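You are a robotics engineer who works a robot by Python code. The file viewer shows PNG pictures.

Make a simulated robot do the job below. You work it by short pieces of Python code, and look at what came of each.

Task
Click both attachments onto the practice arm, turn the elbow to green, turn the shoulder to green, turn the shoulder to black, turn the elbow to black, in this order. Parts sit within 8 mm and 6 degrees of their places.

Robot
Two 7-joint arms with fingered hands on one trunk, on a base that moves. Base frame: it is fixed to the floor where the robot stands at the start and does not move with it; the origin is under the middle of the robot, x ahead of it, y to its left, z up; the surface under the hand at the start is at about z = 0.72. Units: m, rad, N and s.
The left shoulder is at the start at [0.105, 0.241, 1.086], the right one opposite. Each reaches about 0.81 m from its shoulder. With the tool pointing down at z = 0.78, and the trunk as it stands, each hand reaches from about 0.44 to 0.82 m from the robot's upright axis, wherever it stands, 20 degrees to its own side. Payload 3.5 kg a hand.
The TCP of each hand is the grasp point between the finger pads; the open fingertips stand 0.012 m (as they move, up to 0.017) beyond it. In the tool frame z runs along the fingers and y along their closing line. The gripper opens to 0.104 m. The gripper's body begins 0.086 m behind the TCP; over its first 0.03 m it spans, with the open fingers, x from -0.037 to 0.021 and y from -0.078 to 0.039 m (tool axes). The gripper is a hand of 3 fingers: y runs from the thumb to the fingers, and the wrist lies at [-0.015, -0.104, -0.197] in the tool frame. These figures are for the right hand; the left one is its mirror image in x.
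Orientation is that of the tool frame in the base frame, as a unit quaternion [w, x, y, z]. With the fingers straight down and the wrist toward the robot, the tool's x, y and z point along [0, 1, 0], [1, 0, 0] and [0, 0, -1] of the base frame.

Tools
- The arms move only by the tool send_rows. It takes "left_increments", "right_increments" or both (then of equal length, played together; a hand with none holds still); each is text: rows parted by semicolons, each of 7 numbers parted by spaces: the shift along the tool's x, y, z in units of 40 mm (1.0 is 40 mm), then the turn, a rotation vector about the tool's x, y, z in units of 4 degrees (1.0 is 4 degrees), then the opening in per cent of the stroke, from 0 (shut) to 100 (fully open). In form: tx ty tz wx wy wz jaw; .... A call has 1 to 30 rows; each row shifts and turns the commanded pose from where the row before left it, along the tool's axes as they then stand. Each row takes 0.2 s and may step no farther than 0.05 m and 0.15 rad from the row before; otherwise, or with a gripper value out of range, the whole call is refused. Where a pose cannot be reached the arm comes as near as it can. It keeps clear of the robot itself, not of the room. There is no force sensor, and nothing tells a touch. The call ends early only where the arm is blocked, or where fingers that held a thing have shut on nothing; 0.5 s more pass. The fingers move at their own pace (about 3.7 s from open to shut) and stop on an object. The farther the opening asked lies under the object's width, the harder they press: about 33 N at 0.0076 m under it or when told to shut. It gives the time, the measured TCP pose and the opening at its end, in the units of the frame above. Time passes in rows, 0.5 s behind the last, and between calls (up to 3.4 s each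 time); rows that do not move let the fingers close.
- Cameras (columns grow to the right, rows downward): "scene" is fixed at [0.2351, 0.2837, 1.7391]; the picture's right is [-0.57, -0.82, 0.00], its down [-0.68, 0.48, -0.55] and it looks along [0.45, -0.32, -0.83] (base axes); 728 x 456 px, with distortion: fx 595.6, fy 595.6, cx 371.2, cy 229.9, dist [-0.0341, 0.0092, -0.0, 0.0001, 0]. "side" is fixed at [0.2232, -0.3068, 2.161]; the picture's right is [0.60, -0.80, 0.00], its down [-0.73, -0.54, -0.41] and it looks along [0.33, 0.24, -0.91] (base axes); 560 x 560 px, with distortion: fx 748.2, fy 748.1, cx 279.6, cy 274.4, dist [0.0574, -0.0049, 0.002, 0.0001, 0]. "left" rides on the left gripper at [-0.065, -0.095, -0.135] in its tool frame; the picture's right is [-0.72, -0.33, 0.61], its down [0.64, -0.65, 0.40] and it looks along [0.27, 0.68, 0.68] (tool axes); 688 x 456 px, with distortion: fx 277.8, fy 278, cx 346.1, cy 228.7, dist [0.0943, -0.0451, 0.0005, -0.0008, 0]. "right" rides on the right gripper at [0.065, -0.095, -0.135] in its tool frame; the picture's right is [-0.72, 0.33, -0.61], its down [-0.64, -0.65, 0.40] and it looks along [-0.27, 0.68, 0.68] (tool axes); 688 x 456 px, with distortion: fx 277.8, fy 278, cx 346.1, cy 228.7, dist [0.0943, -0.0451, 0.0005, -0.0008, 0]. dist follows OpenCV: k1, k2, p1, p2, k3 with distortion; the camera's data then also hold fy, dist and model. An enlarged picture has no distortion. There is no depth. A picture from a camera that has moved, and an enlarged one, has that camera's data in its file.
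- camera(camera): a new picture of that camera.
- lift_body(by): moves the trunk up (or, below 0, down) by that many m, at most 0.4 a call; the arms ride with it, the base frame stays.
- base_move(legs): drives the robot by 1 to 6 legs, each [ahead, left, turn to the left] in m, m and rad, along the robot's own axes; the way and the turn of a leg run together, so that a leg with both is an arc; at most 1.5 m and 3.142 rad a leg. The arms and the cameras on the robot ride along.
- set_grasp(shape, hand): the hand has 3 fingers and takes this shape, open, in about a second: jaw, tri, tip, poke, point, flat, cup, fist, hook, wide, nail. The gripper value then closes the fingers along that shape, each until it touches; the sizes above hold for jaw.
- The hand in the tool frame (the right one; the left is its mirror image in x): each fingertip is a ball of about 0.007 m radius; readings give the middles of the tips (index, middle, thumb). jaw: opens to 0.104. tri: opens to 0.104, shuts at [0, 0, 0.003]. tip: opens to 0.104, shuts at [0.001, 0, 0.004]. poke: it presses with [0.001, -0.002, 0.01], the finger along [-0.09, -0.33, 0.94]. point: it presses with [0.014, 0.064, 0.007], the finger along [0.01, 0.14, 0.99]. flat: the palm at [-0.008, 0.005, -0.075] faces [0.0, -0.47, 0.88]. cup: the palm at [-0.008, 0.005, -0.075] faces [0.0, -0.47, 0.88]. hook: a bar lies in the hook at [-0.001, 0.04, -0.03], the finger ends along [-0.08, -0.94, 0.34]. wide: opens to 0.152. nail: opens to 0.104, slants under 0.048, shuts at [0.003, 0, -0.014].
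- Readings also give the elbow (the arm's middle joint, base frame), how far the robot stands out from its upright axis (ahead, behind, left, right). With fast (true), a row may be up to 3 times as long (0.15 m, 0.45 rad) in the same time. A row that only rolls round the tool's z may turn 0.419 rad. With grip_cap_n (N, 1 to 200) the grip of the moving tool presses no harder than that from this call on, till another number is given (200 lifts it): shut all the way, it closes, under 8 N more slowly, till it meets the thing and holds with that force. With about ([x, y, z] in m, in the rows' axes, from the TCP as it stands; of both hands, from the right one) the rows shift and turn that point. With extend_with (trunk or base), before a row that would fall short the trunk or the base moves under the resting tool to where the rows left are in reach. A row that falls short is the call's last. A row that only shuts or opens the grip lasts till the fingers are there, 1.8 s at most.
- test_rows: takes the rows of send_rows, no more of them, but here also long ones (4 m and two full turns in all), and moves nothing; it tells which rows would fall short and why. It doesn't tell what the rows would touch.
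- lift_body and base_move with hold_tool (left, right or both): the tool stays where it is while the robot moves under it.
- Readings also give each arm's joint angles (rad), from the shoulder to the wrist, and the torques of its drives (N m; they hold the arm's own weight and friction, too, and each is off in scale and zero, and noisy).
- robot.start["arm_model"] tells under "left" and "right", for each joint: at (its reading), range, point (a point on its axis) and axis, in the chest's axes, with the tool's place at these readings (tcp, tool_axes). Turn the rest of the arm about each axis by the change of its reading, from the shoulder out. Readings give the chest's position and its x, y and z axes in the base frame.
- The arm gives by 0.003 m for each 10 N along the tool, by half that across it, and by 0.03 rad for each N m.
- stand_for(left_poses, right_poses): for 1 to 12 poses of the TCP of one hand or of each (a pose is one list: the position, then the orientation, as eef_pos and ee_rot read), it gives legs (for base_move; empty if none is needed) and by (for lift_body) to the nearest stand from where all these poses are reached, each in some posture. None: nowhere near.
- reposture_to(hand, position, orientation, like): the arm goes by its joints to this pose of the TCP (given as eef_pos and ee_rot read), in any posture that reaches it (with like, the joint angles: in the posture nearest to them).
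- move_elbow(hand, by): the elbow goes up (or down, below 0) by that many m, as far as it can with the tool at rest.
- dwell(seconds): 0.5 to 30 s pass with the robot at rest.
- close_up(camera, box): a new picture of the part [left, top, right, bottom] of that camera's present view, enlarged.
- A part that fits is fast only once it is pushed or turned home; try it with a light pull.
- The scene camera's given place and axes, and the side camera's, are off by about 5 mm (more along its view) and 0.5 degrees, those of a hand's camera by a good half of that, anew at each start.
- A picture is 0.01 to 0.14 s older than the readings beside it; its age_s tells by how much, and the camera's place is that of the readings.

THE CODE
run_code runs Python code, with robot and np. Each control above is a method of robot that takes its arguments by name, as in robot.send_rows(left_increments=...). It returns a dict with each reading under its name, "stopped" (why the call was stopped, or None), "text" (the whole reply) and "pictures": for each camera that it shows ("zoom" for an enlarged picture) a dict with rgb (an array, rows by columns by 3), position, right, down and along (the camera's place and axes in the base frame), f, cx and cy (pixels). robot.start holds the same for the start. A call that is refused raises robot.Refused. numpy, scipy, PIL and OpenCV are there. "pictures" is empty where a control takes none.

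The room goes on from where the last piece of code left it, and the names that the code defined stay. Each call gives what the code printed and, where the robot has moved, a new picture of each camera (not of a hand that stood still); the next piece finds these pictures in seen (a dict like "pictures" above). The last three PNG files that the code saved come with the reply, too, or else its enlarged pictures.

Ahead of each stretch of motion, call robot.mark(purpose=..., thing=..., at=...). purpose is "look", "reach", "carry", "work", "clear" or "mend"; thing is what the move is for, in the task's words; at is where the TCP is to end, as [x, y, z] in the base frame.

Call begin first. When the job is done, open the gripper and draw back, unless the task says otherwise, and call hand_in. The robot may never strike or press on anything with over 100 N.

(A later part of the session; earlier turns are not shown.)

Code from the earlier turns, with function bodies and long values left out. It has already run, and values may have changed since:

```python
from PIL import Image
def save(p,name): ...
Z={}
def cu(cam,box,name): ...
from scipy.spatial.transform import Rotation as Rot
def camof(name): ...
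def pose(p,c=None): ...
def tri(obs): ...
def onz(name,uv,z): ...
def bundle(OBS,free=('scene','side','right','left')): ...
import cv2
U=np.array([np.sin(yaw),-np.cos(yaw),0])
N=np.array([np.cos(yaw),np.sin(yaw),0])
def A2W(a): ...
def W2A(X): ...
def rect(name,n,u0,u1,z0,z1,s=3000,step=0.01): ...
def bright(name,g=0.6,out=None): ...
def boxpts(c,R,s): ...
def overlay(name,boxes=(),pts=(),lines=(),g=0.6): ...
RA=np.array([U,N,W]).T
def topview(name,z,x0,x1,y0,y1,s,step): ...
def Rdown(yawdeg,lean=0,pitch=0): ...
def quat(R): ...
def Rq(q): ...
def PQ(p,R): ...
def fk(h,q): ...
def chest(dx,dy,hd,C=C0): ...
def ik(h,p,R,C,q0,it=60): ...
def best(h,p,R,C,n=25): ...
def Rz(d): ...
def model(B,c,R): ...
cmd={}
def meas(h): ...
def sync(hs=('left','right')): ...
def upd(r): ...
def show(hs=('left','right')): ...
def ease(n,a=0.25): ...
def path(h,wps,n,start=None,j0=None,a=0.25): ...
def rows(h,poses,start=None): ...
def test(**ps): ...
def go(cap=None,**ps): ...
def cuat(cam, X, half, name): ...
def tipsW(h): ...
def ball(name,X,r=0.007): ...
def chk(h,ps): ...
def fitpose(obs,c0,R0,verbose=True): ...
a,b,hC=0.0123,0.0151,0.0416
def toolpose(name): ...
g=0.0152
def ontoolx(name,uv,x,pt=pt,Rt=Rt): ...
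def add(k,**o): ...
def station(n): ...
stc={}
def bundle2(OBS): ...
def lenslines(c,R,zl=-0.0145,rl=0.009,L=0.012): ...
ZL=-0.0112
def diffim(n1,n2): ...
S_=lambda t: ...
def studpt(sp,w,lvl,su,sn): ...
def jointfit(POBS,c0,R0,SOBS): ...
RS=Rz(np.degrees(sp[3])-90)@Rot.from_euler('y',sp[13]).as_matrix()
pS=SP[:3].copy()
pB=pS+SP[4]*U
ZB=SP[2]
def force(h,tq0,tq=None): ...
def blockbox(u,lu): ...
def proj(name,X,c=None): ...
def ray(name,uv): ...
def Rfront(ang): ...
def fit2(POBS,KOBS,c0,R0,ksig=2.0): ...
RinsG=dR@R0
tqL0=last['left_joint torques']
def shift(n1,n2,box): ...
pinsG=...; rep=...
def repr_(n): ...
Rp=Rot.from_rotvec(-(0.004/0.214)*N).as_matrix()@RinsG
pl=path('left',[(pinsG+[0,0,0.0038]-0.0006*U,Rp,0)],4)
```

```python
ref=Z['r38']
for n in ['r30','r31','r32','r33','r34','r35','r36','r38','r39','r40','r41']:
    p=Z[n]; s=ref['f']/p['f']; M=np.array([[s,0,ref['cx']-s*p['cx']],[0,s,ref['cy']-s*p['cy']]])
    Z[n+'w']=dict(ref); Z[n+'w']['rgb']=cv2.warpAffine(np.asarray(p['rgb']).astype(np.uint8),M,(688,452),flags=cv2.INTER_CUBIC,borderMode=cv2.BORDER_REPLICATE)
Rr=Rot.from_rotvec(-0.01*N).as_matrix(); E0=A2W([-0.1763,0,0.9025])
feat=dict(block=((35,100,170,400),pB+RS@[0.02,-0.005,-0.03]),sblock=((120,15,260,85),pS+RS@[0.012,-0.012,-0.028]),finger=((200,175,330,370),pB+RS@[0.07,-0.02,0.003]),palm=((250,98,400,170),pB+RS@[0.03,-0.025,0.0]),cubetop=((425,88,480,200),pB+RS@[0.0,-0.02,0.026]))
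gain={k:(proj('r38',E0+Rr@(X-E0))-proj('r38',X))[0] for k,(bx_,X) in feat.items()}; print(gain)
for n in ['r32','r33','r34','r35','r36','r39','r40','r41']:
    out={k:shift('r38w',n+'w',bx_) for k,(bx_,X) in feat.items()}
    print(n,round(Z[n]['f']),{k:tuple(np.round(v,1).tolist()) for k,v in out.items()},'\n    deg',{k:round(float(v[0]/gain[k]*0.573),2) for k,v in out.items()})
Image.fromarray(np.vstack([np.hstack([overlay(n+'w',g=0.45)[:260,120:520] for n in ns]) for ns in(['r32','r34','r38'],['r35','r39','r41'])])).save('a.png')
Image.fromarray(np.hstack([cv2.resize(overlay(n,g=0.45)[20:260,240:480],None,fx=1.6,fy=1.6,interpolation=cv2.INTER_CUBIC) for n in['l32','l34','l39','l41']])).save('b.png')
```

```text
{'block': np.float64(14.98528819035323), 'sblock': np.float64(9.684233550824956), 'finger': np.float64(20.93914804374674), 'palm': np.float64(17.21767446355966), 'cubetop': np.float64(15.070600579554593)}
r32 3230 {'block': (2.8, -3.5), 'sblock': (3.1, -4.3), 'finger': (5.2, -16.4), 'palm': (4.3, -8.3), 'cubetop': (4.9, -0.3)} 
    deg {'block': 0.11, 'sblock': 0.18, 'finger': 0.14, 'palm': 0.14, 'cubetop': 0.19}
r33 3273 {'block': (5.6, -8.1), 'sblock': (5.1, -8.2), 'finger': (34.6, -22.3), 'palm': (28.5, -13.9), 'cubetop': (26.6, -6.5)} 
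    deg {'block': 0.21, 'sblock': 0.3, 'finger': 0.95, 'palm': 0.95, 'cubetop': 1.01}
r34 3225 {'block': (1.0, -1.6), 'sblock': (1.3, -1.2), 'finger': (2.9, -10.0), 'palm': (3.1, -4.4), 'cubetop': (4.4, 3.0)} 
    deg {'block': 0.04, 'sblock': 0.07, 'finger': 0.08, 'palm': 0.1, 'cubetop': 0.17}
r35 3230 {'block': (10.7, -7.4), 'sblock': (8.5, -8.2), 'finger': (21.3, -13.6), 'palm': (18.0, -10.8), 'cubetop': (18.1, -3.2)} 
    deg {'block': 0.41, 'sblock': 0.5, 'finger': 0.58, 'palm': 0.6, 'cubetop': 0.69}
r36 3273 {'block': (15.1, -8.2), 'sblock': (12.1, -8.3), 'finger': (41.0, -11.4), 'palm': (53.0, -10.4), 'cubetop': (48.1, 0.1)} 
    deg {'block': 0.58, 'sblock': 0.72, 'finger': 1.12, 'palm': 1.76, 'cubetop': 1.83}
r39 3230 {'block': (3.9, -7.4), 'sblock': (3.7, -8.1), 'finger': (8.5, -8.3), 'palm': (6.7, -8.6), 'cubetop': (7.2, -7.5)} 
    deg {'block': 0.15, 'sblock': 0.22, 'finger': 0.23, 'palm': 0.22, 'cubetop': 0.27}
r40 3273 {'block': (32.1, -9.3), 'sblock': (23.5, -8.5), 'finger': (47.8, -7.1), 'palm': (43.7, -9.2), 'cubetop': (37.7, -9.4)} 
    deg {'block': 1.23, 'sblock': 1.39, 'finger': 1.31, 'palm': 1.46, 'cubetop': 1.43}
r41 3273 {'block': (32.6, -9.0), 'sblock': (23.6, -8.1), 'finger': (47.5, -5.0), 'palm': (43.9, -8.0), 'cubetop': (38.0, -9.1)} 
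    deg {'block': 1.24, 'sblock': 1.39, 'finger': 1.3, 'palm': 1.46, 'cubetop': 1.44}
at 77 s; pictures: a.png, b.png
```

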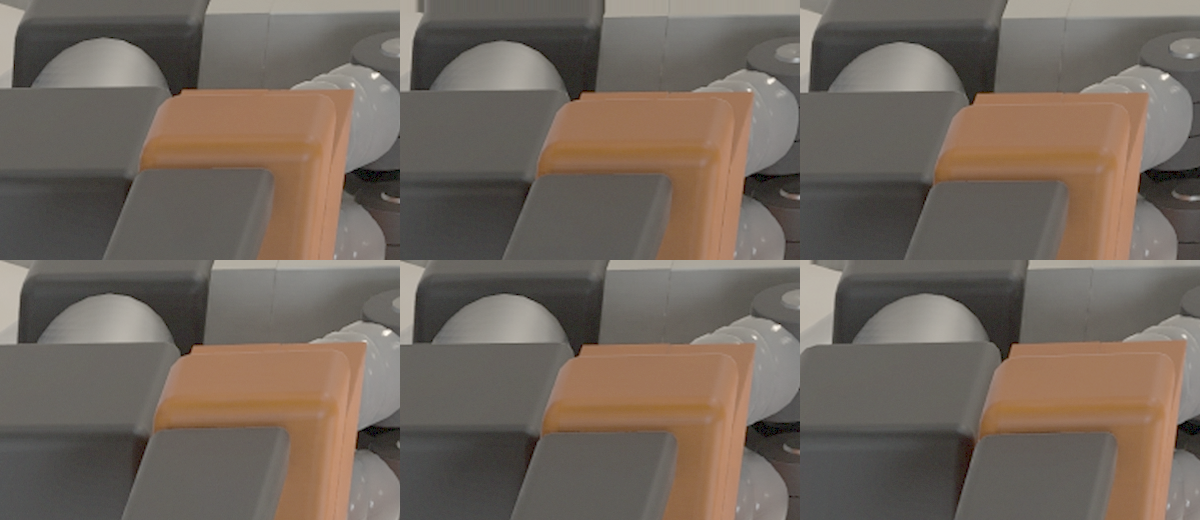

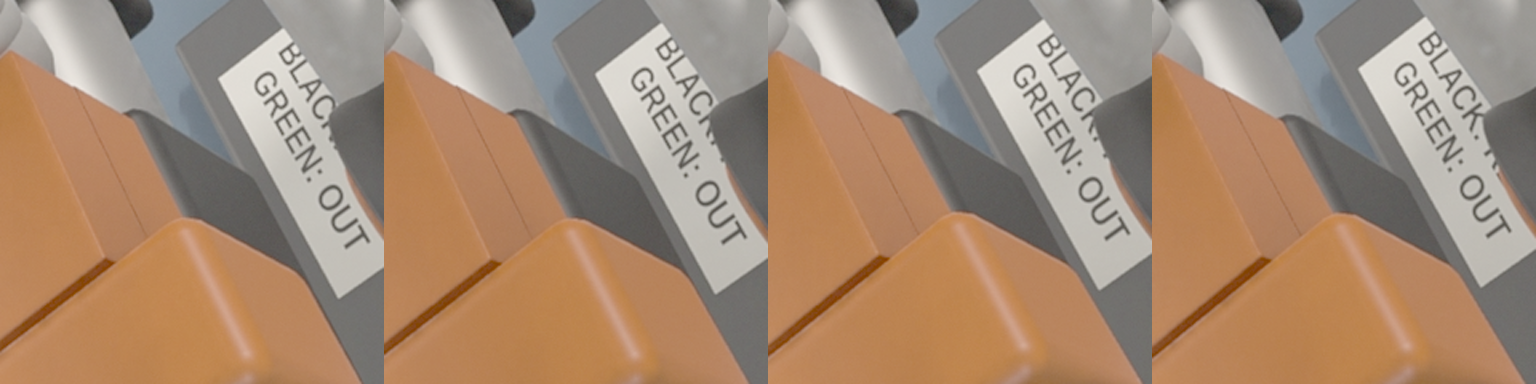

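```python
def shift2(n1,n2,box,mask=None):
    A_=(np.asarray(Z[n1]['rgb']).astype(np.float32).mean(2)/255)**0.5; B_=(np.asarray(Z[n2]['rgb']).astype(np.float32).mean(2)/255)**0.5
    x0,y0,x1,y1=box; T=A_[y0:y1,x0:x1]; m=25; X0,Y0=max(0,x0-m),max(0,y0-m)
    r_=cv2.matchTemplate(B_[Y0:y1+m,X0:x1+m],T,cv2.TM_CCOEFF_NORMED); yy,xx=np.unravel_index(r_.argmax(),r_.shape)
    Wm=np.array([[1,0,xx+X0],[0,1,yy+Y0]],np.float32)
    _,Wm=cv2.findTransformECC(T,B_,Wm,cv2.MOTION_TRANSLATION,(3,100,1e-6),None,1); return Wm[:,2]-[x0,y0]
for n in ['r32','r33','r34','r35','r39','r40','r41']:
    c0=shift2('r38w',n+'w',(60,402,150,430))
    out={k:shift('r38w',n+'w',bx_)-c0 for k,(bx_,X) in feat.items()}; th=out['block'][0]/gain['block']
    print(n,'static',c0.round(1),'deg',round(th*.573,2),{k:round(float(v[0]-th*gain[k])/7.3,2) for k,v in out.items()})
stc[station('l39')]=stc[station('l28')]; X=pB+RS@[-0.02,0.015,0]
print('left px/mm for block: down',proj('l39',X-[0,0,.001])-proj('l39',X),'u',proj('l39',X+.001*U)-proj('l39',X),'n',proj('l39',X+.001*N)-proj('l39',X))
Image.fromarray(np.vstack([np.hstack([cv2.resize(overlay(n,g=0.45)[70:190,290:430],None,fx=3.5,fy=3.5,interpolation=cv2.INTER_CUBIC) for n in ns]) for ns in(['l31','l32','l34'],['l39','l40','l41'])])).save('b.png')
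Image.fromarray(np.vstack([np.hstack([cv2.resize(overlay(n,g=0.45)[260:440,310:520],None,fx=2.4,fy=2.4,interpolation=cv2.INTER_CUBIC) for n in ns]) for ns in(['s34','s35','s38'],['s39','s40','s41'])])).save('a.png')
```

```text
r32 static [ 3.6 -1.2] deg -0.03 {'block': 0.0, 'sblock': 0.0, 'finger': 0.37, 'palm': 0.22, 'cubetop': 0.29}
r33 static [ 4.5 -3.5] deg 0.04 {'block': 0.0, 'sblock': -0.01, 'finger': 3.91, 'palm': 3.12, 'cubetop': 2.88}
r34 static [ 1.6 -1.4] deg -0.02 {'block': 0.0, 'sblock': 0.0, 'finger': 0.28, 'palm': 0.3, 'cubetop': 0.47}
r35 static [ 4.7 -2.4] deg 0.23 {'block': 0.0, 'sblock': -0.02, 'finger': 1.12, 'palm': 0.88, 'cubetop': 1.0}
r39 static [ 4.4 -1.9] deg -0.02 {'block': 0.0, 'sblock': -0.05, 'finger': 0.66, 'palm': 0.39, 'cubetop': 0.45}
r40 static [ 5.7 -2.9] deg 1.01 {'block': 0.0, 'sblock': 0.1, 'finger': 0.71, 'palm': 1.05, 'cubetop': 0.74}
r41 static [ 5.1 -3.4] deg 1.05 {'block': 0.0, 'sblock': 0.1, 'finger': 0.55, 'palm': 0.99, 'cubetop': 0.72}
left px/mm for block: down [2.6448 1.6281] u [1.7911 3.5301] n [ 3.629  -2.8916]
at 77 s; pictures: b.png, a.png
```

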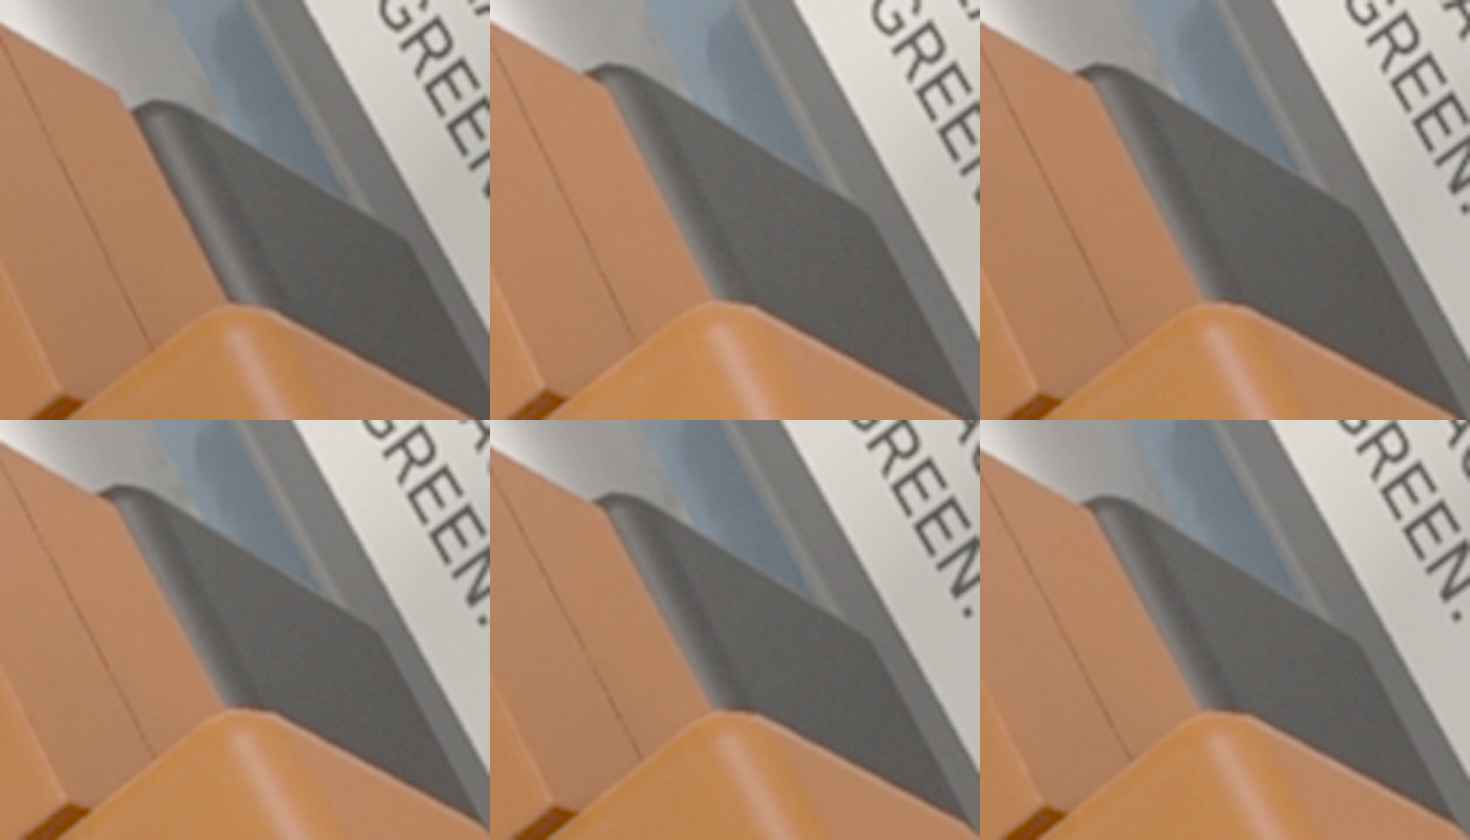

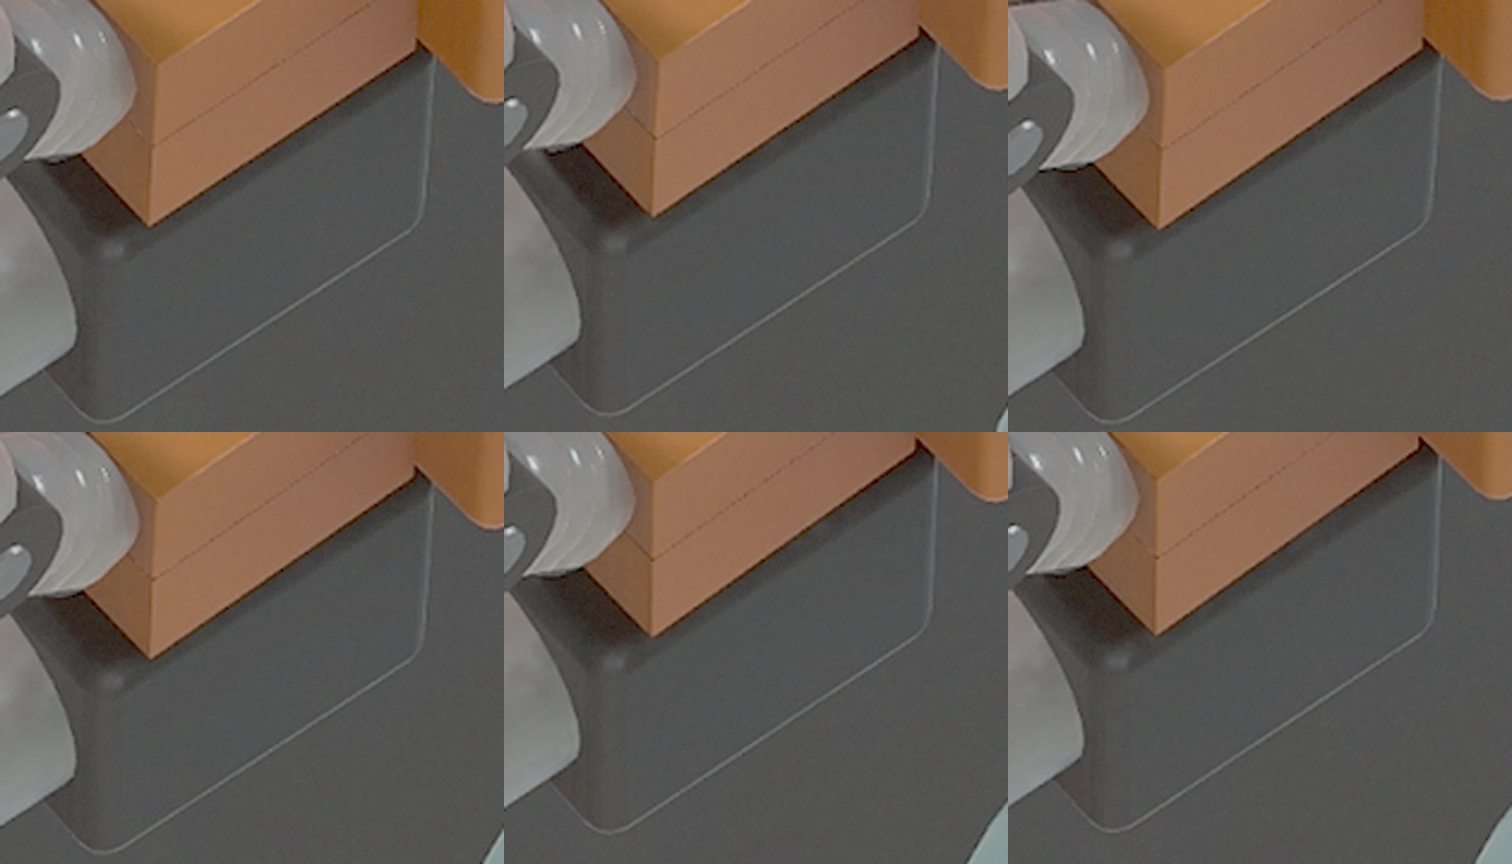

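```python
robot.mark(purpose='clear',thing='gripper attachment',at=[float(v) for v in pinsG+[0,0,0.03]])
p0,R0=cmd['left']
r=go(left=[(p0,R0,53)]); print(force('left',tqL0))
def rgap(n):
    cuat('right',pB+[0,0,0.012],20,n)
    p=Z[n]; s=ref['f']/p['f']; M=np.array([[s,0,ref['cx']-s*p['cx']],[0,s,ref['cy']-s*p['cy']]])
    Z[n+'w']=dict(ref); Z[n+'w']['rgb']=cv2.warpAffine(np.asarray(p['rgb']).astype(np.uint8),M,(688,452),flags=cv2.INTER_CUBIC,borderMode=cv2.BORDER_REPLICATE)
def rrep(n):
    c0=shift2('r38w',n+'w',(60,402,150,430))
    out={k:shift('r38w',n+'w',bx_)-c0 for k,(bx_,X) in feat.items()}; th=out['block'][0]/gain['block']
    print(n,'deg',round(th*.573,2),'z mm',{k:round(float(v[0]-th*gain[k])/7.3,2) for k,v in out.items()},'n mm',{k:round(float(v[1]-out['block'][1])/7.3,2) for k,v in out.items()})
rgap('r42')
for n in ['r32','r34','r39','r41','r42']: rrep(n)
cu('scene',[342,200,422,260],'s42'); rep('s41'); rep('s42')
Image.fromarray(diffim('r41w','r42w')).save('a.png'); Image.fromarray(diffim('s41','s42')).save('b.png')
```

```text
t 78.1 stopped None chest [0.1501, -0.2416, 1.0912]
left [ 0.674  -0.0495  0.9458] err mm [-1.5 -1.   0.9] deg [ 0.08 -0.32  0.39] w 0.0549 
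  q [2.201, 0.187, -2.082, 1.134, 1.714, -1.833, 2.417] tq [15.64, 3.85, 1.32, -5.03, -2.04, -1.1, -0.09] elbow [0.4539, 0.0333, 1.1872] 
  tips [[-0.006, 0.0353, 0.0038], [0.0111, 0.0328, 0.0028], [0.0006, -0.0361, 0.0037]]
[ 3.0048  8.3023 -0.4126]
r32 deg -0.03 z mm {'block': 0.0, 'sblock': 0.0, 'finger': 0.37, 'palm': 0.22, 'cubetop': 0.29} n mm {'block': 0.0, 'sblock': -0.1, 'finger': -1.76, 'palm': -0.65, 'cubetop': 0.44}
r34 deg -0.02 z mm {'block': 0.0, 'sblock': 0.0, 'finger': 0.28, 'palm': 0.3, 'cubetop': 0.47} n mm {'block': 0.0, 'sblock': 0.05, 'finger': -1.16, 'palm': -0.39, 'cubetop': 0.62}
r39 deg -0.02 z mm {'block': 0.0, 'sblock': -0.05, 'finger': 0.66, 'palm': 0.39, 'cubetop': 0.45} n mm {'block': 0.0, 'sblock': -0.1, 'finger': -0.12, 'palm': -0.17, 'cubetop': -0.02}
r41 deg 1.05 z mm {'block': 0.0, 'sblock': 0.1, 'finger': 0.55, 'palm': 0.99, 'cubetop': 0.72} n mm {'block': 0.0, 'sblock': 0.12, 'finger': 0.54, 'palm': 0.14, 'cubetop': -0.02}
r42 deg 1.07 z mm {'block': 0.0, 'sblock': 0.13, 'finger': -0.36, 'palm': 0.19, 'cubetop': 0.81} n mm {'block': 0.0, 'sblock': 0.13, 'finger': 0.75, 'palm': 0.29, 'cubetop': -0.35}
s41 C [-5.19 -5.  ] block [-0.39 -9.28] G [ -3.92 -12.37]
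s42 C [-5.16 -4.86] block [-0.47 -8.94] G [ -3.2  -11.84]
at 78 s; pictures: scene, left, side, s42.png, a.png, b.png
```

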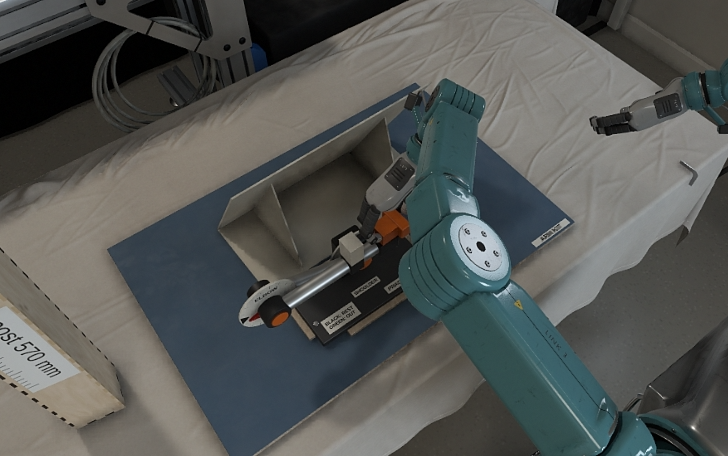

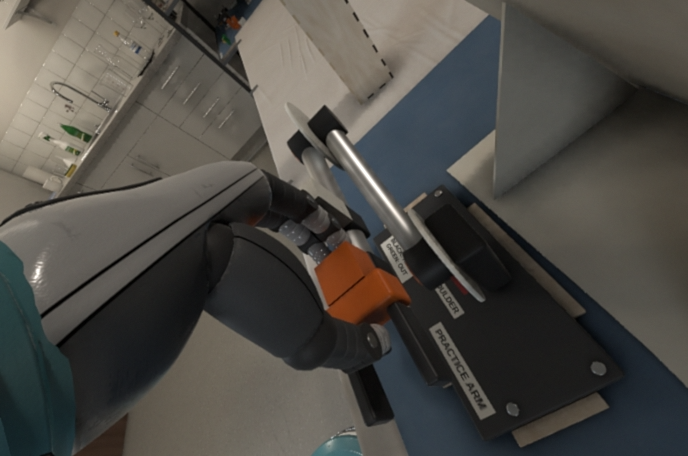

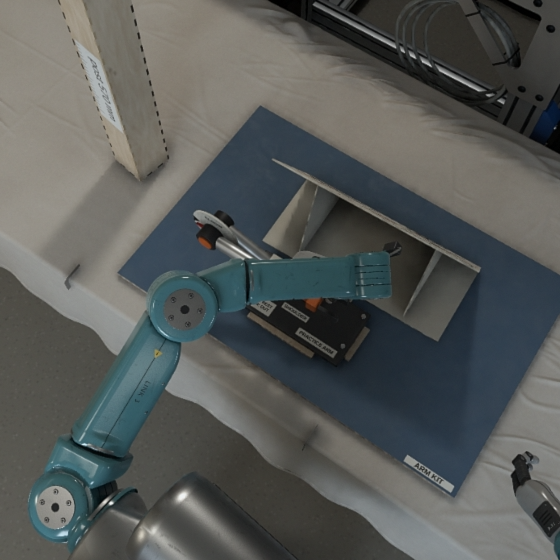

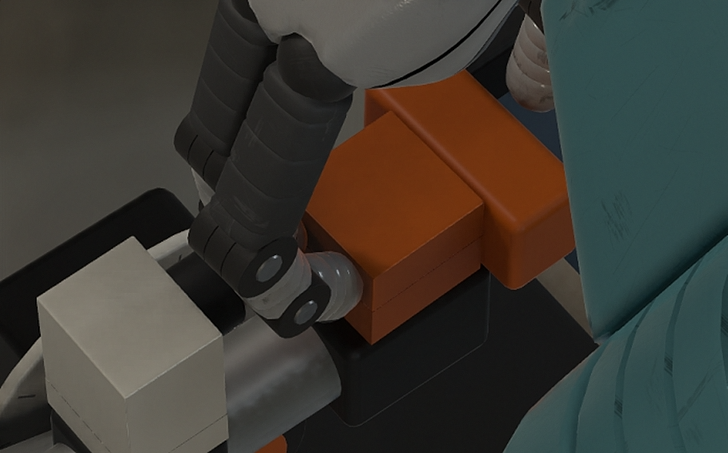

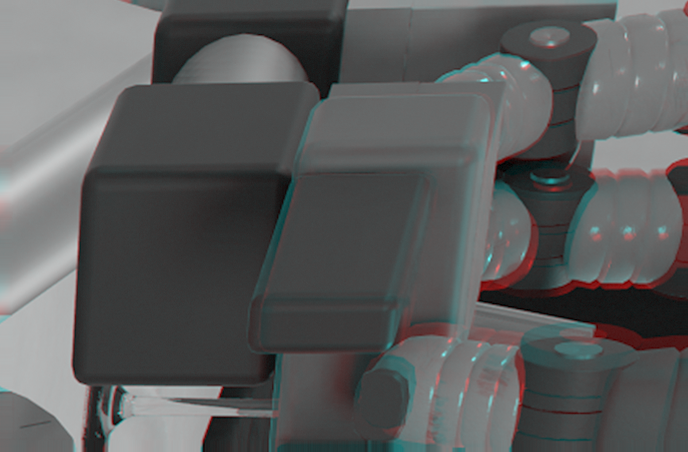

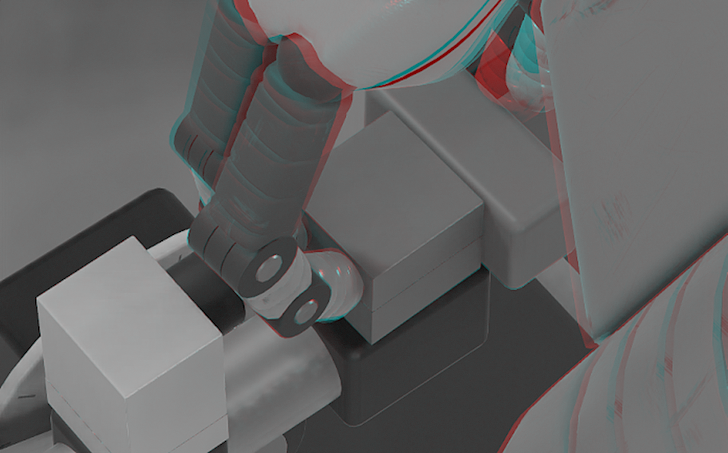

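```python
p0,R0=cmd['left']
th_pt=p0+R0@np.array([0,-0.029,0.002])
Rpit=Rot.from_rotvec(np.radians(7)*N).as_matrix()     # top of the hand toward the arm's tip
p1_=th_pt+Rpit@(p0-th_pt)+0.0008*U+0.0005*N; R1_=Rpit@R0
print('finger tip rise',(p1_+R1_@[0,0.03,0.004])-(p0+R0@[0,0.03,0.004]))
pl=[(p0+0.0035*U,R0,52)]*2+path('left',[(p1_+0.0015*U,R1_,52)],5,start=(p0+0.0035*U,R0),j0=52)
t=test(left=pl+[(p1_+[0,0,0.025],R1_,52),(p1_+[0,0,-0.018],R1_,52)])
if t['text'].startswith('every'):
    robot.mark(purpose='mend',thing='gripper attachment',at=[float(v) for v in p1_])
    r=go(left=pl); print(force('left',tqL0))
    rgap('r43'); rrep('r43'); cu('scene',[342,200,422,260],'s43'); cu('left',[280,185,420,300],'l43')
    bright('r43',0.5,'a'); bright('s43',0.5,'b'); bright('l43',0.5,'c')
```

```text
finger tip rise [ 0.0005 -0.0007  0.0072]
every row is in reach
left fingertips at the last pose, as now bent (base frame): [[0.68, -0.012, 0.93], [0.663, -0.015, 0.931], [0.678, -0.083, 0.925]]
t 80.0 stopped None chest [0.1514, -0.2401, 1.0917]
left [ 0.675  -0.05    0.9508] err mm [-1.1  1.1  2.4] deg [-0.06 -0.04  0.38] w 0.0566 
  q [2.194, 0.096, -2.143, 1.059, 1.695, -1.887, 2.396] tq [15.14, 2.13, 2.48, -3.28, -0.7, -0.47, -0.08] elbow [0.4543, 0.0029, 1.1848] 
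  tips [[-0.0061, 0.0318, 0.0036], [0.0107, 0.0411, 0.004], [0.0001, -0.0349, 0.0029]]
[ 0.7474  3.0525 -2.0536]
r43 deg 0.42 z mm {'block': 0.0, 'sblock': 0.06, 'finger': 1.13, 'palm': -5.38, 'cubetop': 1.16} n mm {'block': 0.0, 'sblock': 0.03, 'finger': -4.46, 'palm': 14.84, 'cubetop': 0.91}
at 80 s; pictures: scene, left, side, a.png, b.png, c.png
```

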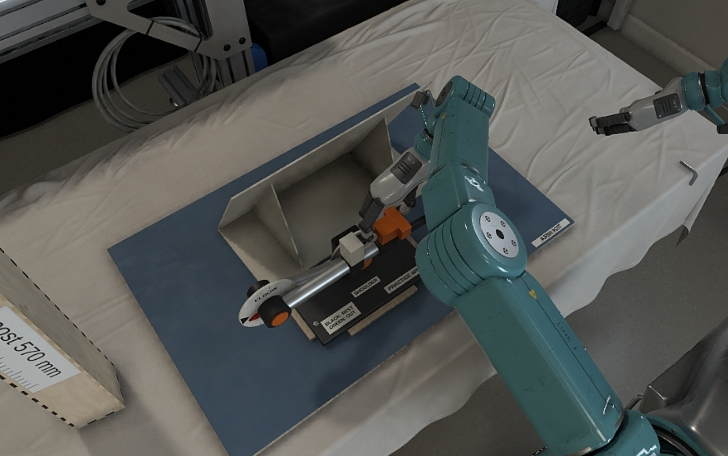

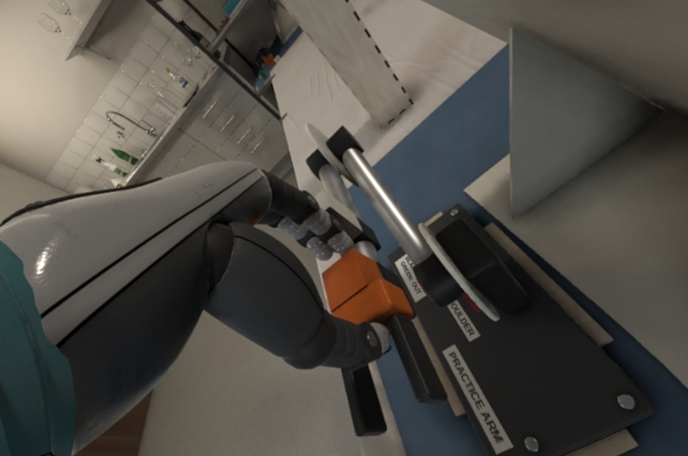

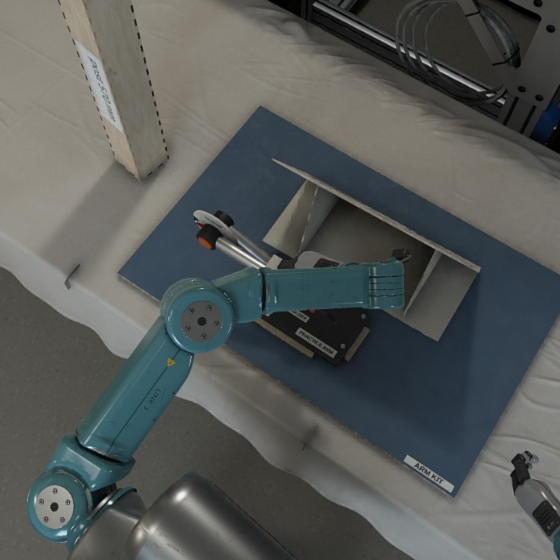

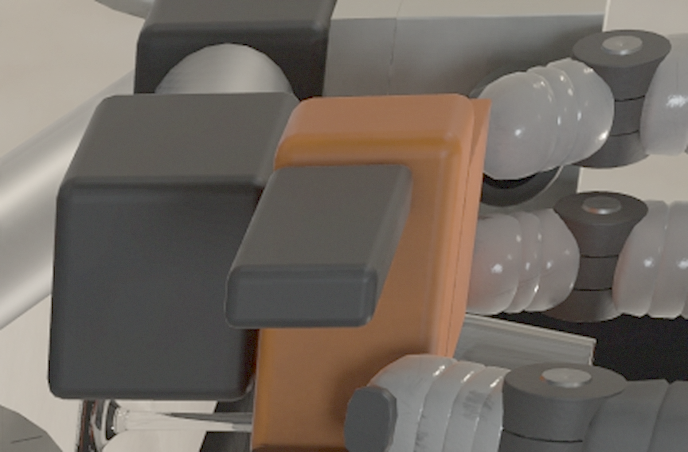

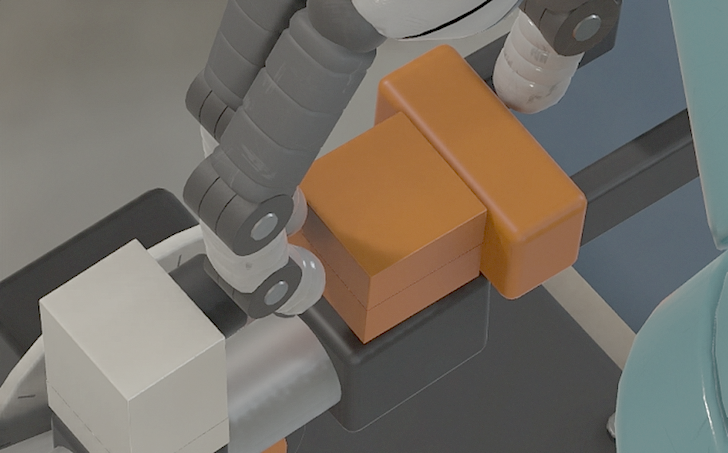

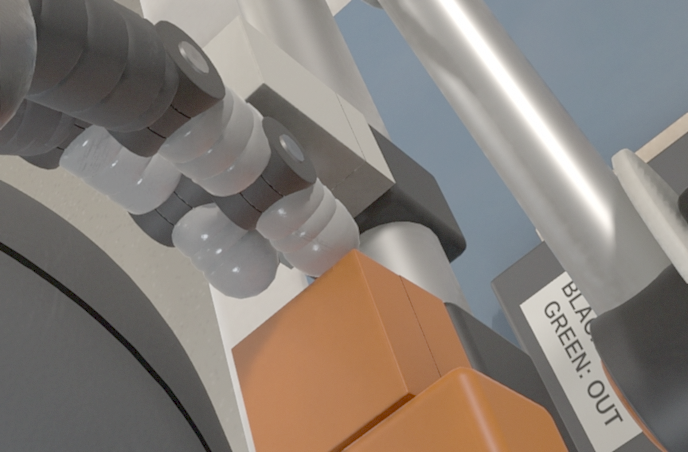

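```python
def onplane(name,uv,X0,nv): t,d=ray(name,uv); return t+d*((X0-t)@nv)/(d@nv)
stc[station('l43')]=stc[station('l28')]
stc[station('r43')]=stc[station('r29')]
print('C corner in l43',proj('l43',pS+RS@[a,b,0]),'seen (395,181)')
for n_ in(0.014,0.017,0.02): print('index DIP cap',n_,1000*RS.T@(onplane('l43',(291,148),pB+n_*N,N)-pB),'PIP',1000*RS.T@(onplane('l43',(194,56),pB+n_*N,N)-pB))
X,e=tri(dict(s43=(277,292),r43=(622,44))); print('middle DIP cap',1000*RS.T@(X-pB),e)
X,e=tri(dict(s43=(587,28),r43=(567,377))); print('thumb IP cap',1000*RS.T@(X-pB),e)
for u_ in(-0.022,-0.026,-0.03): print('index DIP near cap',1000*RS.T@(onplane('r43',(601,204),pB+u_*U,U)-pB))
print('tips',1000*(tipsW('left')-pB)@RS)
print('lens front u',-64.7+12.3+12,'G back',-15.2)
cu('side',[255,245,340,330],'d43')
L=lenslines(pS+[0,0,hC+0.001],RS,ZL)
Image.fromarray(np.hstack([overlay(n,lines=L,g=0.5)[:452] for n in['l43','s43']])).save('a.png'); bright('d43')
```

```text
C corner in l43 [398.204 182.034] seen (395,181)
index DIP cap 0.014 [-34.4227  13.9735  40.5594] PIP [-42.6998  13.9672  63.2595]
index DIP cap 0.017 [-26.7847  16.9794  46.6123] PIP [-34.6349  16.9734  68.1418]
index DIP cap 0.02 [-19.1466  19.9853  52.6652] PIP [-26.57    19.9796  73.0241]
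middle DIP cap [-39.2252 -14.9049  46.4631] [0.2, 0.2]
thumb IP cap [53.3893 -1.6726 48.1212] [0.1, 0.1]
index DIP near cap [-21.9703   1.7118  47.4191]
index DIP near cap [-25.9714   3.0686  47.3347]
index DIP near cap [-29.9725   4.4254  47.2504]
tips [[-21.8274  12.1425  31.9076]
 [-30.5952  -4.9433  32.2117]
 [ 44.8744   8.0556  27.2182]]
lens front u -40.400000000000006 G back -15.2
at 80 s; pictures: a.png, d43.png
```

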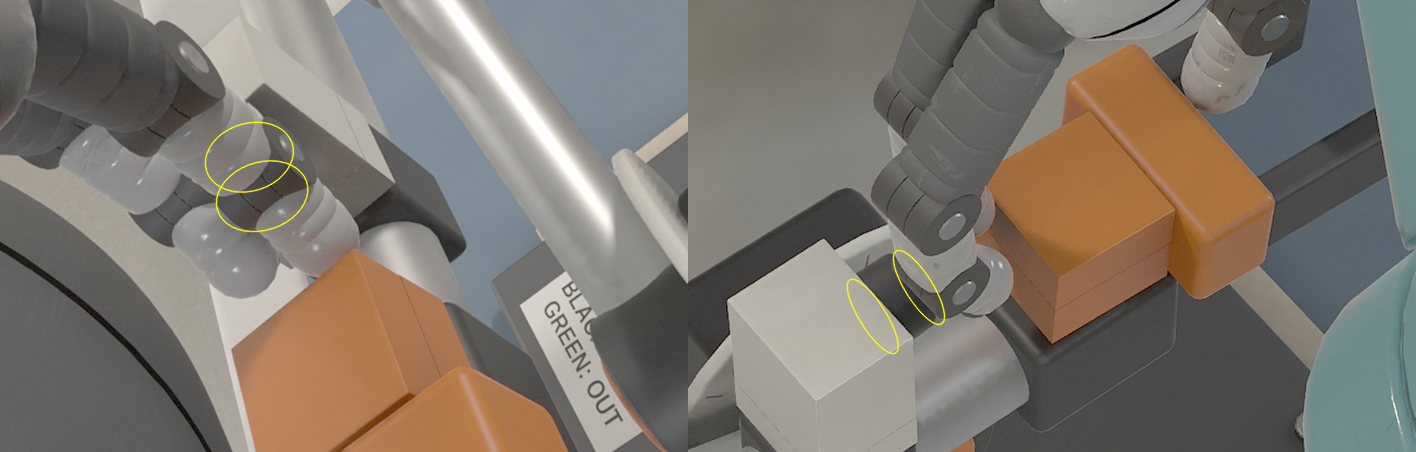

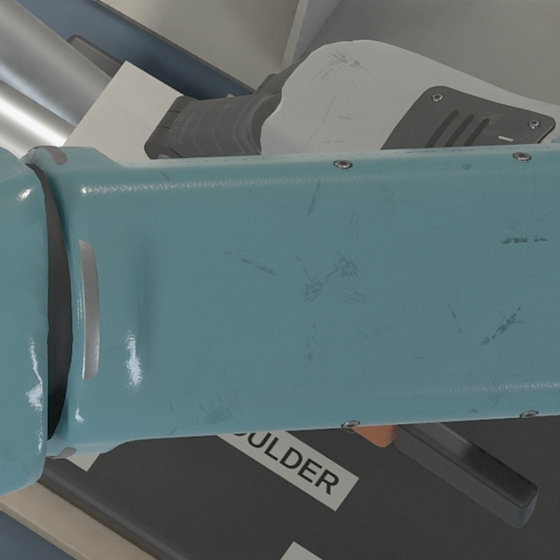

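```python
p0,R0=cmd['left']
f_pt=p0+R0@np.array([0,0.030,0.004]); Rpit=Rot.from_rotvec(np.radians(3)*N).as_matrix()
p1_=f_pt+Rpit@(p0-f_pt)-0.0018*U; R1_=Rpit@R0
pl=path('left',[(p1_,R1_,48)],3,j0=48)
r=go(left=pl); print(force('left',tqL0)); print('tips',1000*(tipsW('left')-pB)@RS)
rgap('r44'); cu('scene',[342,200,422,260],'s44'); cu('left',[280,185,440,350],'l44')
bright('r44',0.5,'a'); bright('s44',0.5,'b'); bright('l44',0.5,'c')
```

```text
t 81.1 stopped None chest [0.1516, -0.24, 1.0916]
left [ 0.6748 -0.0482  0.9478] err mm [-1.2  1.1  1. ] deg [ 0.27  0.09 -0.18] w 0.0504 
  q [2.183, 0.068, -2.164, 1.047, 1.672, -1.908, 2.391] tq [14.84, 0.95, 2.97, -3.38, -0.41, -0.78, -0.13] elbow [0.4564, -0.0021, 1.184] 
  tips [[-0.0061, 0.0318, 0.0036], [0.0109, 0.0325, 0.0036], [0.0007, -0.0339, 0.0031]]
[-1.1904  2.2506 -1.0321]
tips [[-23.5889  12.3221  30.7665]
 [-23.9147  -4.6891  30.829 ]
 [ 41.6799   6.9486  22.1586]]
at 81 s; pictures: scene, left, side, a.png, b.png, c.png
```

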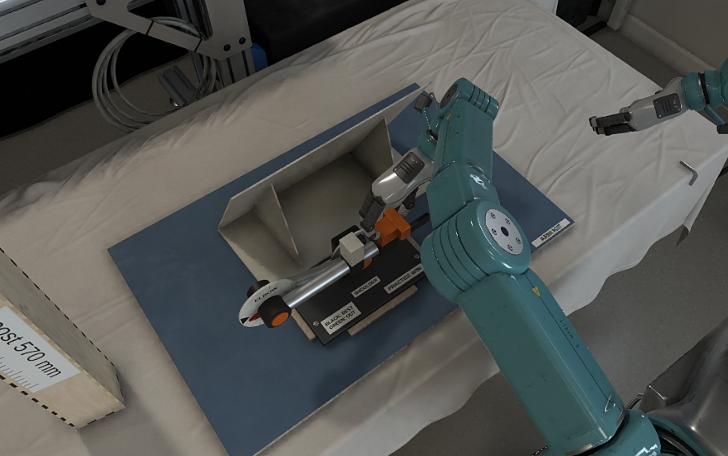

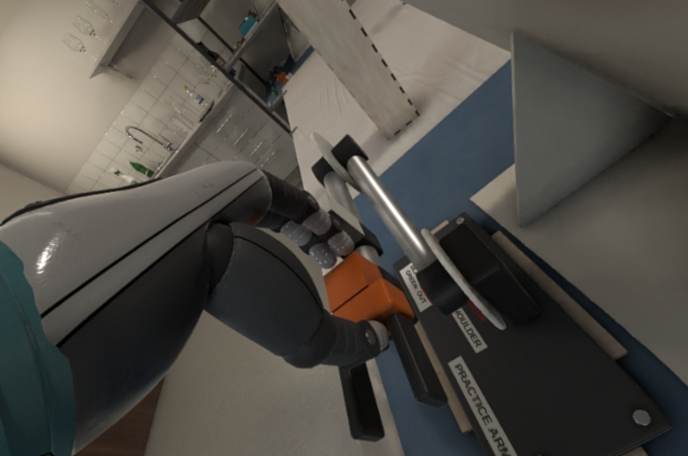

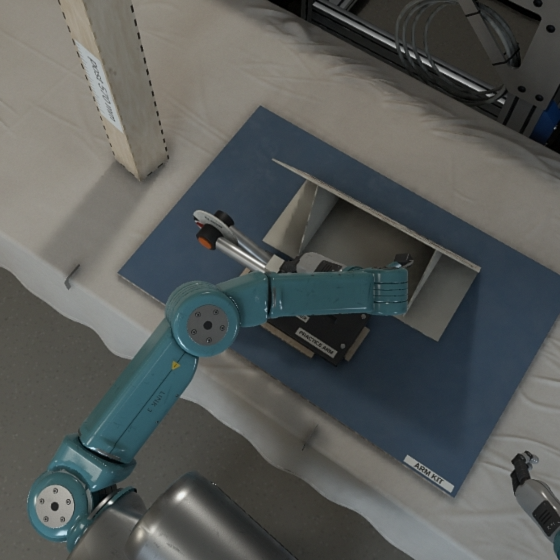

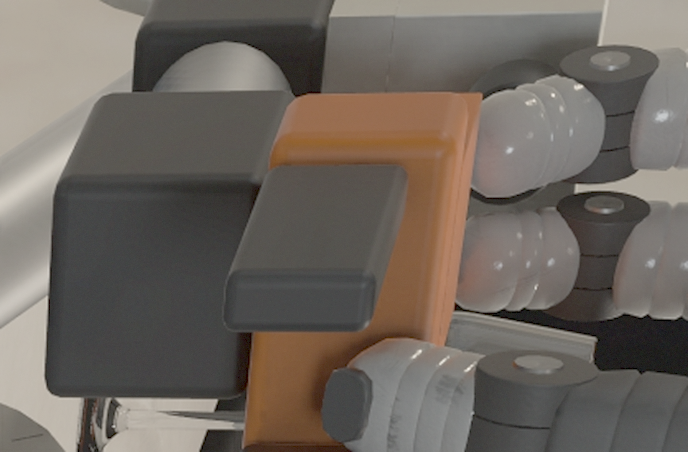

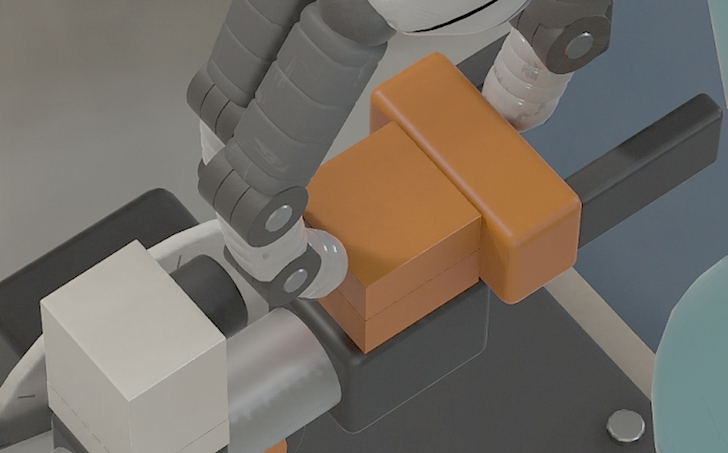

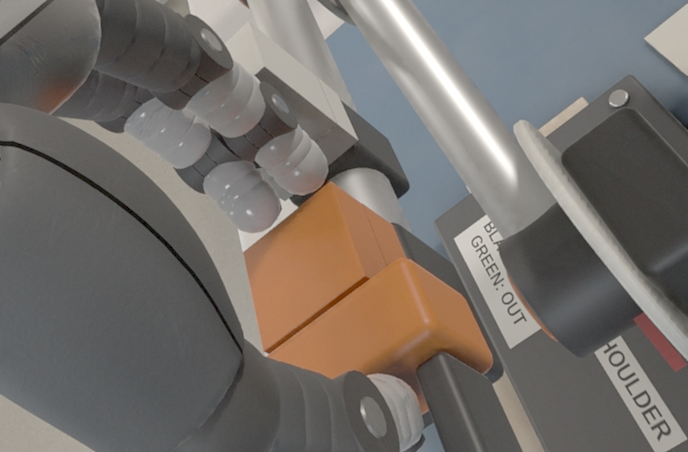

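```python
stc[station('r44')]=stc[station('r29')]
X,e=tri(dict(s44=(295,281),r44=(610,60))); print('middle DIP cap',1000*RS.T@(X-pB),e)
p0,R0=cmd['left']; p2_=p0+[0,0,-0.009]-0.0005*U
pl=path('left',[(p2_,R0,48)],4)+[(p2_,R0,0)]
r=go(cap=24,left=pl); print(force('left',tqL0)); print('tips',1000*(tipsW('left')-pB)@RS)
rgap('r45'); rrep('r45'); cu('scene',[342,200,422,260],'s45'); cu('left',[280,185,440,350],'l45')
bright('r45',0.5,'a'); bright('s45',0.5,'b'); bright('l45',0.5,'c')
```

```text
middle DIP cap [-34.039  -14.1271  45.0331] [0.1, 0.1]
t 83.1 stopped None chest [0.1514, -0.2402, 1.0916]
left [ 0.6755 -0.0475  0.9395] err mm [-0.5  1.3  1.7] deg [ 0.16  0.09 -0.18] w 0.0437 
  q [2.168, 0.072, -2.166, 1.052, 1.665, -1.895, 2.402] tq [15.33, 2.26, 2.88, -3.3, -0.64, -0.66, 0.05] elbow [0.4588, -0.0051, 1.177] 
  tips [[-0.0072, 0.0297, 0.0037], [0.0109, 0.0301, 0.0036], [-0.0003, -0.0315, 0.0027]]
[ 0.0539  3.1064 -1.1563]
tips [[-22.2276  14.1922  22.0195]
 [-22.2189  -3.9121  22.1375]
 [ 38.6717   8.6217  14.6507]]
r45 deg -0.05 z mm {'block': 0.0, 'sblock': 0.01, 'finger': 0.74, 'palm': 0.09, 'cubetop': 0.02} n mm {'block': 0.0, 'sblock': 0.0, 'finger': -3.06, 'palm': -0.54, 'cubetop': 2.88}
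at 83 s; pictures: scene, left, side, a.png, b.png, c.png
```

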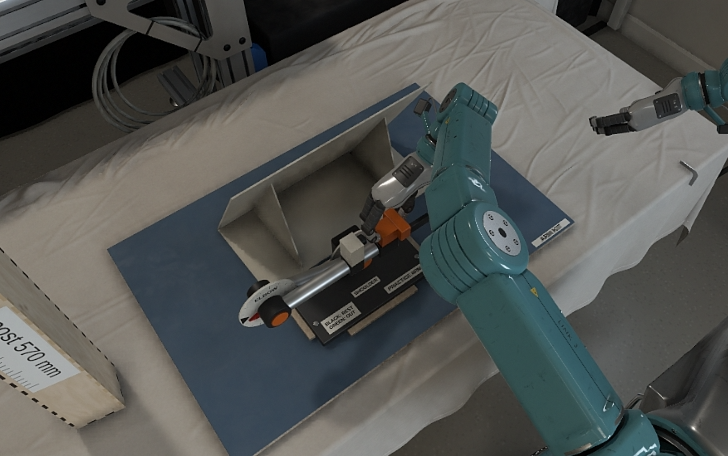

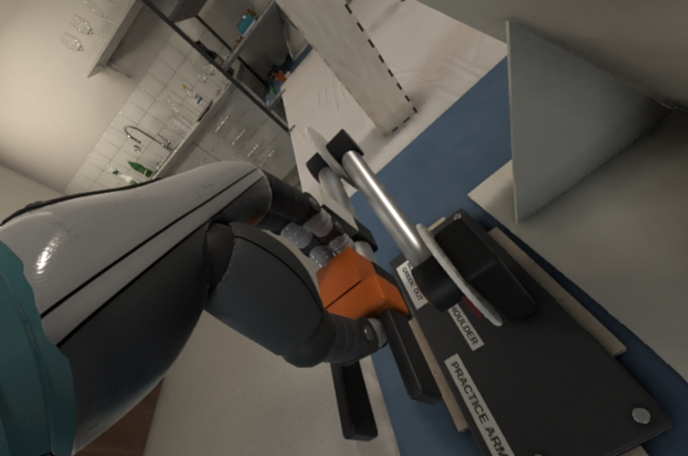

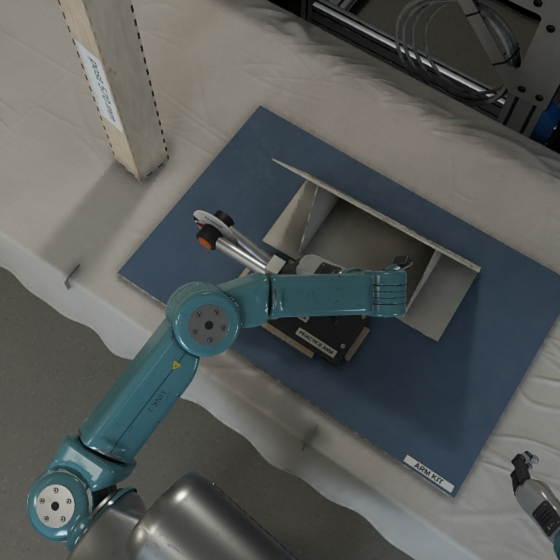

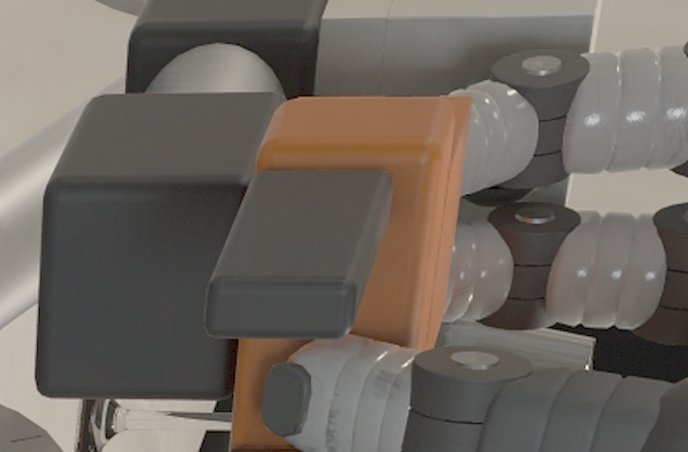

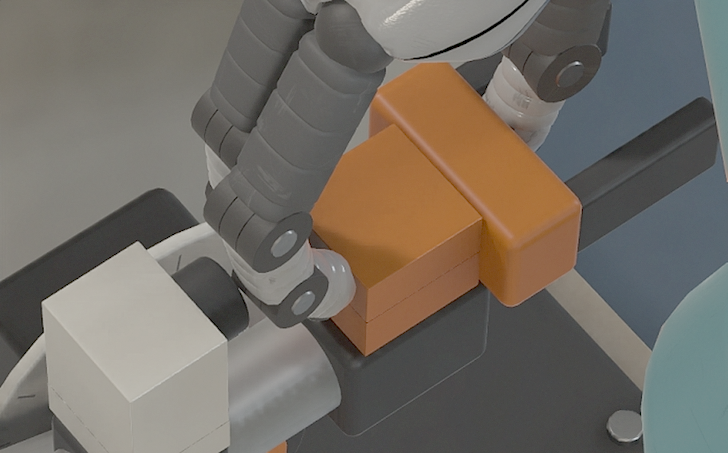

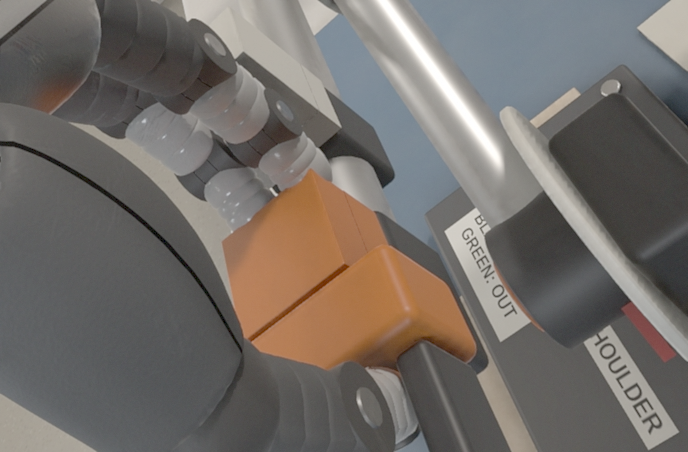

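```python
def rfix(n):
    # pose correction of a right-camera picture from the fixed background
    stc[station('r38')]=stc[station('r29')]
    p=Z[n]; s=ref['f']/p['f']; c0=shift2('r30w',n+'w',(60,402,150,430))
    return lambda uv: (s*(np.array(uv)-[p['cx'],p['cy']])+[ref['cx'],ref['cy']]-c0)
Z['r_c']=dict(Z['r29']); Z['r_c'].update(f=ref['f'],cx=ref['cx'],cy=ref['cy'])
for s_,suv,r_,ruv in [('s30',(193,340),'r30',(610,58)),('s31',(302,302),'r31',(555,50)),('s32',(309,318),'r32',(516,46)),('s38',(313,324),'r38',(509,48)),('s44',(295,281),'r44',(610,60)),('s45',(303,303),'r45',(541,65))]:
    X,e=tri({s_:suv,'r_c':rfix(r_)(ruv)}); print(s_,'middle DIP cap',(1000*RS.T@(X-pB)).round(1),e)
f45=rfix('r45')
PO=[('s45',[g,g,0],(394,124)),('s45',[g,-g,0],(481,220)),('s45',[-g,-g,0],(366,289)),('s45',[-g,-g,-0.026],(365,356)),('s45',[g,-g,-0.026],(478,286)),('r_c',[-g,-g,0],f45((472,97)))]
c,R=fitpose(PO,pB+[0,0,0.026],RA); print(1000*RS.T@(c-R[:,2]*0.026-pB),np.degrees(Rot.from_matrix(RS.T@R).as_rotvec()))
for nm,pts_ in dict(s45=[(394,124),(481,220),(366,289)],s38=[(398,123),(486,213),(372,287)],s35=[(398,117),(486,210),(373,282)]).items():
    q=[RS.T@(onz(nm,uv,ZB+0.026)-pB)*1000 for uv in pts_]; print(nm,'centre',((q[0]+q[2])/2).round(1),'yaw',np.degrees(np.arctan2(*(q[0]-q[2])[[1,0]]))-45)
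```

```text
s30 middle DIP cap [-34.1 -14.6  45.4] [0.3, 0.3]
s31 middle DIP cap [-32.9 -14.9  37.2] [0.1, 0.1]
s32 middle DIP cap [-31.9 -16.1  31.6] [0.1, 0.1]
s38 middle DIP cap [-31.5 -16.7  30.8] [0.7, 0.7]
s44 middle DIP cap [-34.1 -14.1  45.5] [0.2, 0.2]
s45 middle DIP cap [-32.2 -14.3  35.6] [0.2, 0.2]
res [ 1.2  1.  -0.6 -1.7 -0.4 -0.5  0.  -0.5 -0.7  0.1 -0.6 -0.9] sd [0.1073 0.1388 0.1667 0.4287 0.4136 0.3323]
[-0.6299 -0.5863  0.658 ] [-0.8641 -0.014  -1.105 ]
s45 centre [-0.4  0.3 26. ] yaw -0.637853012756473
s38 centre [ 0.7 -0.1 26. ] yaw -0.15266701415394834
s35 centre [ 1.7  1.  26. ] yaw 0.1763012303040341
at 83 s; pictures: none, as the robot has not moved
```

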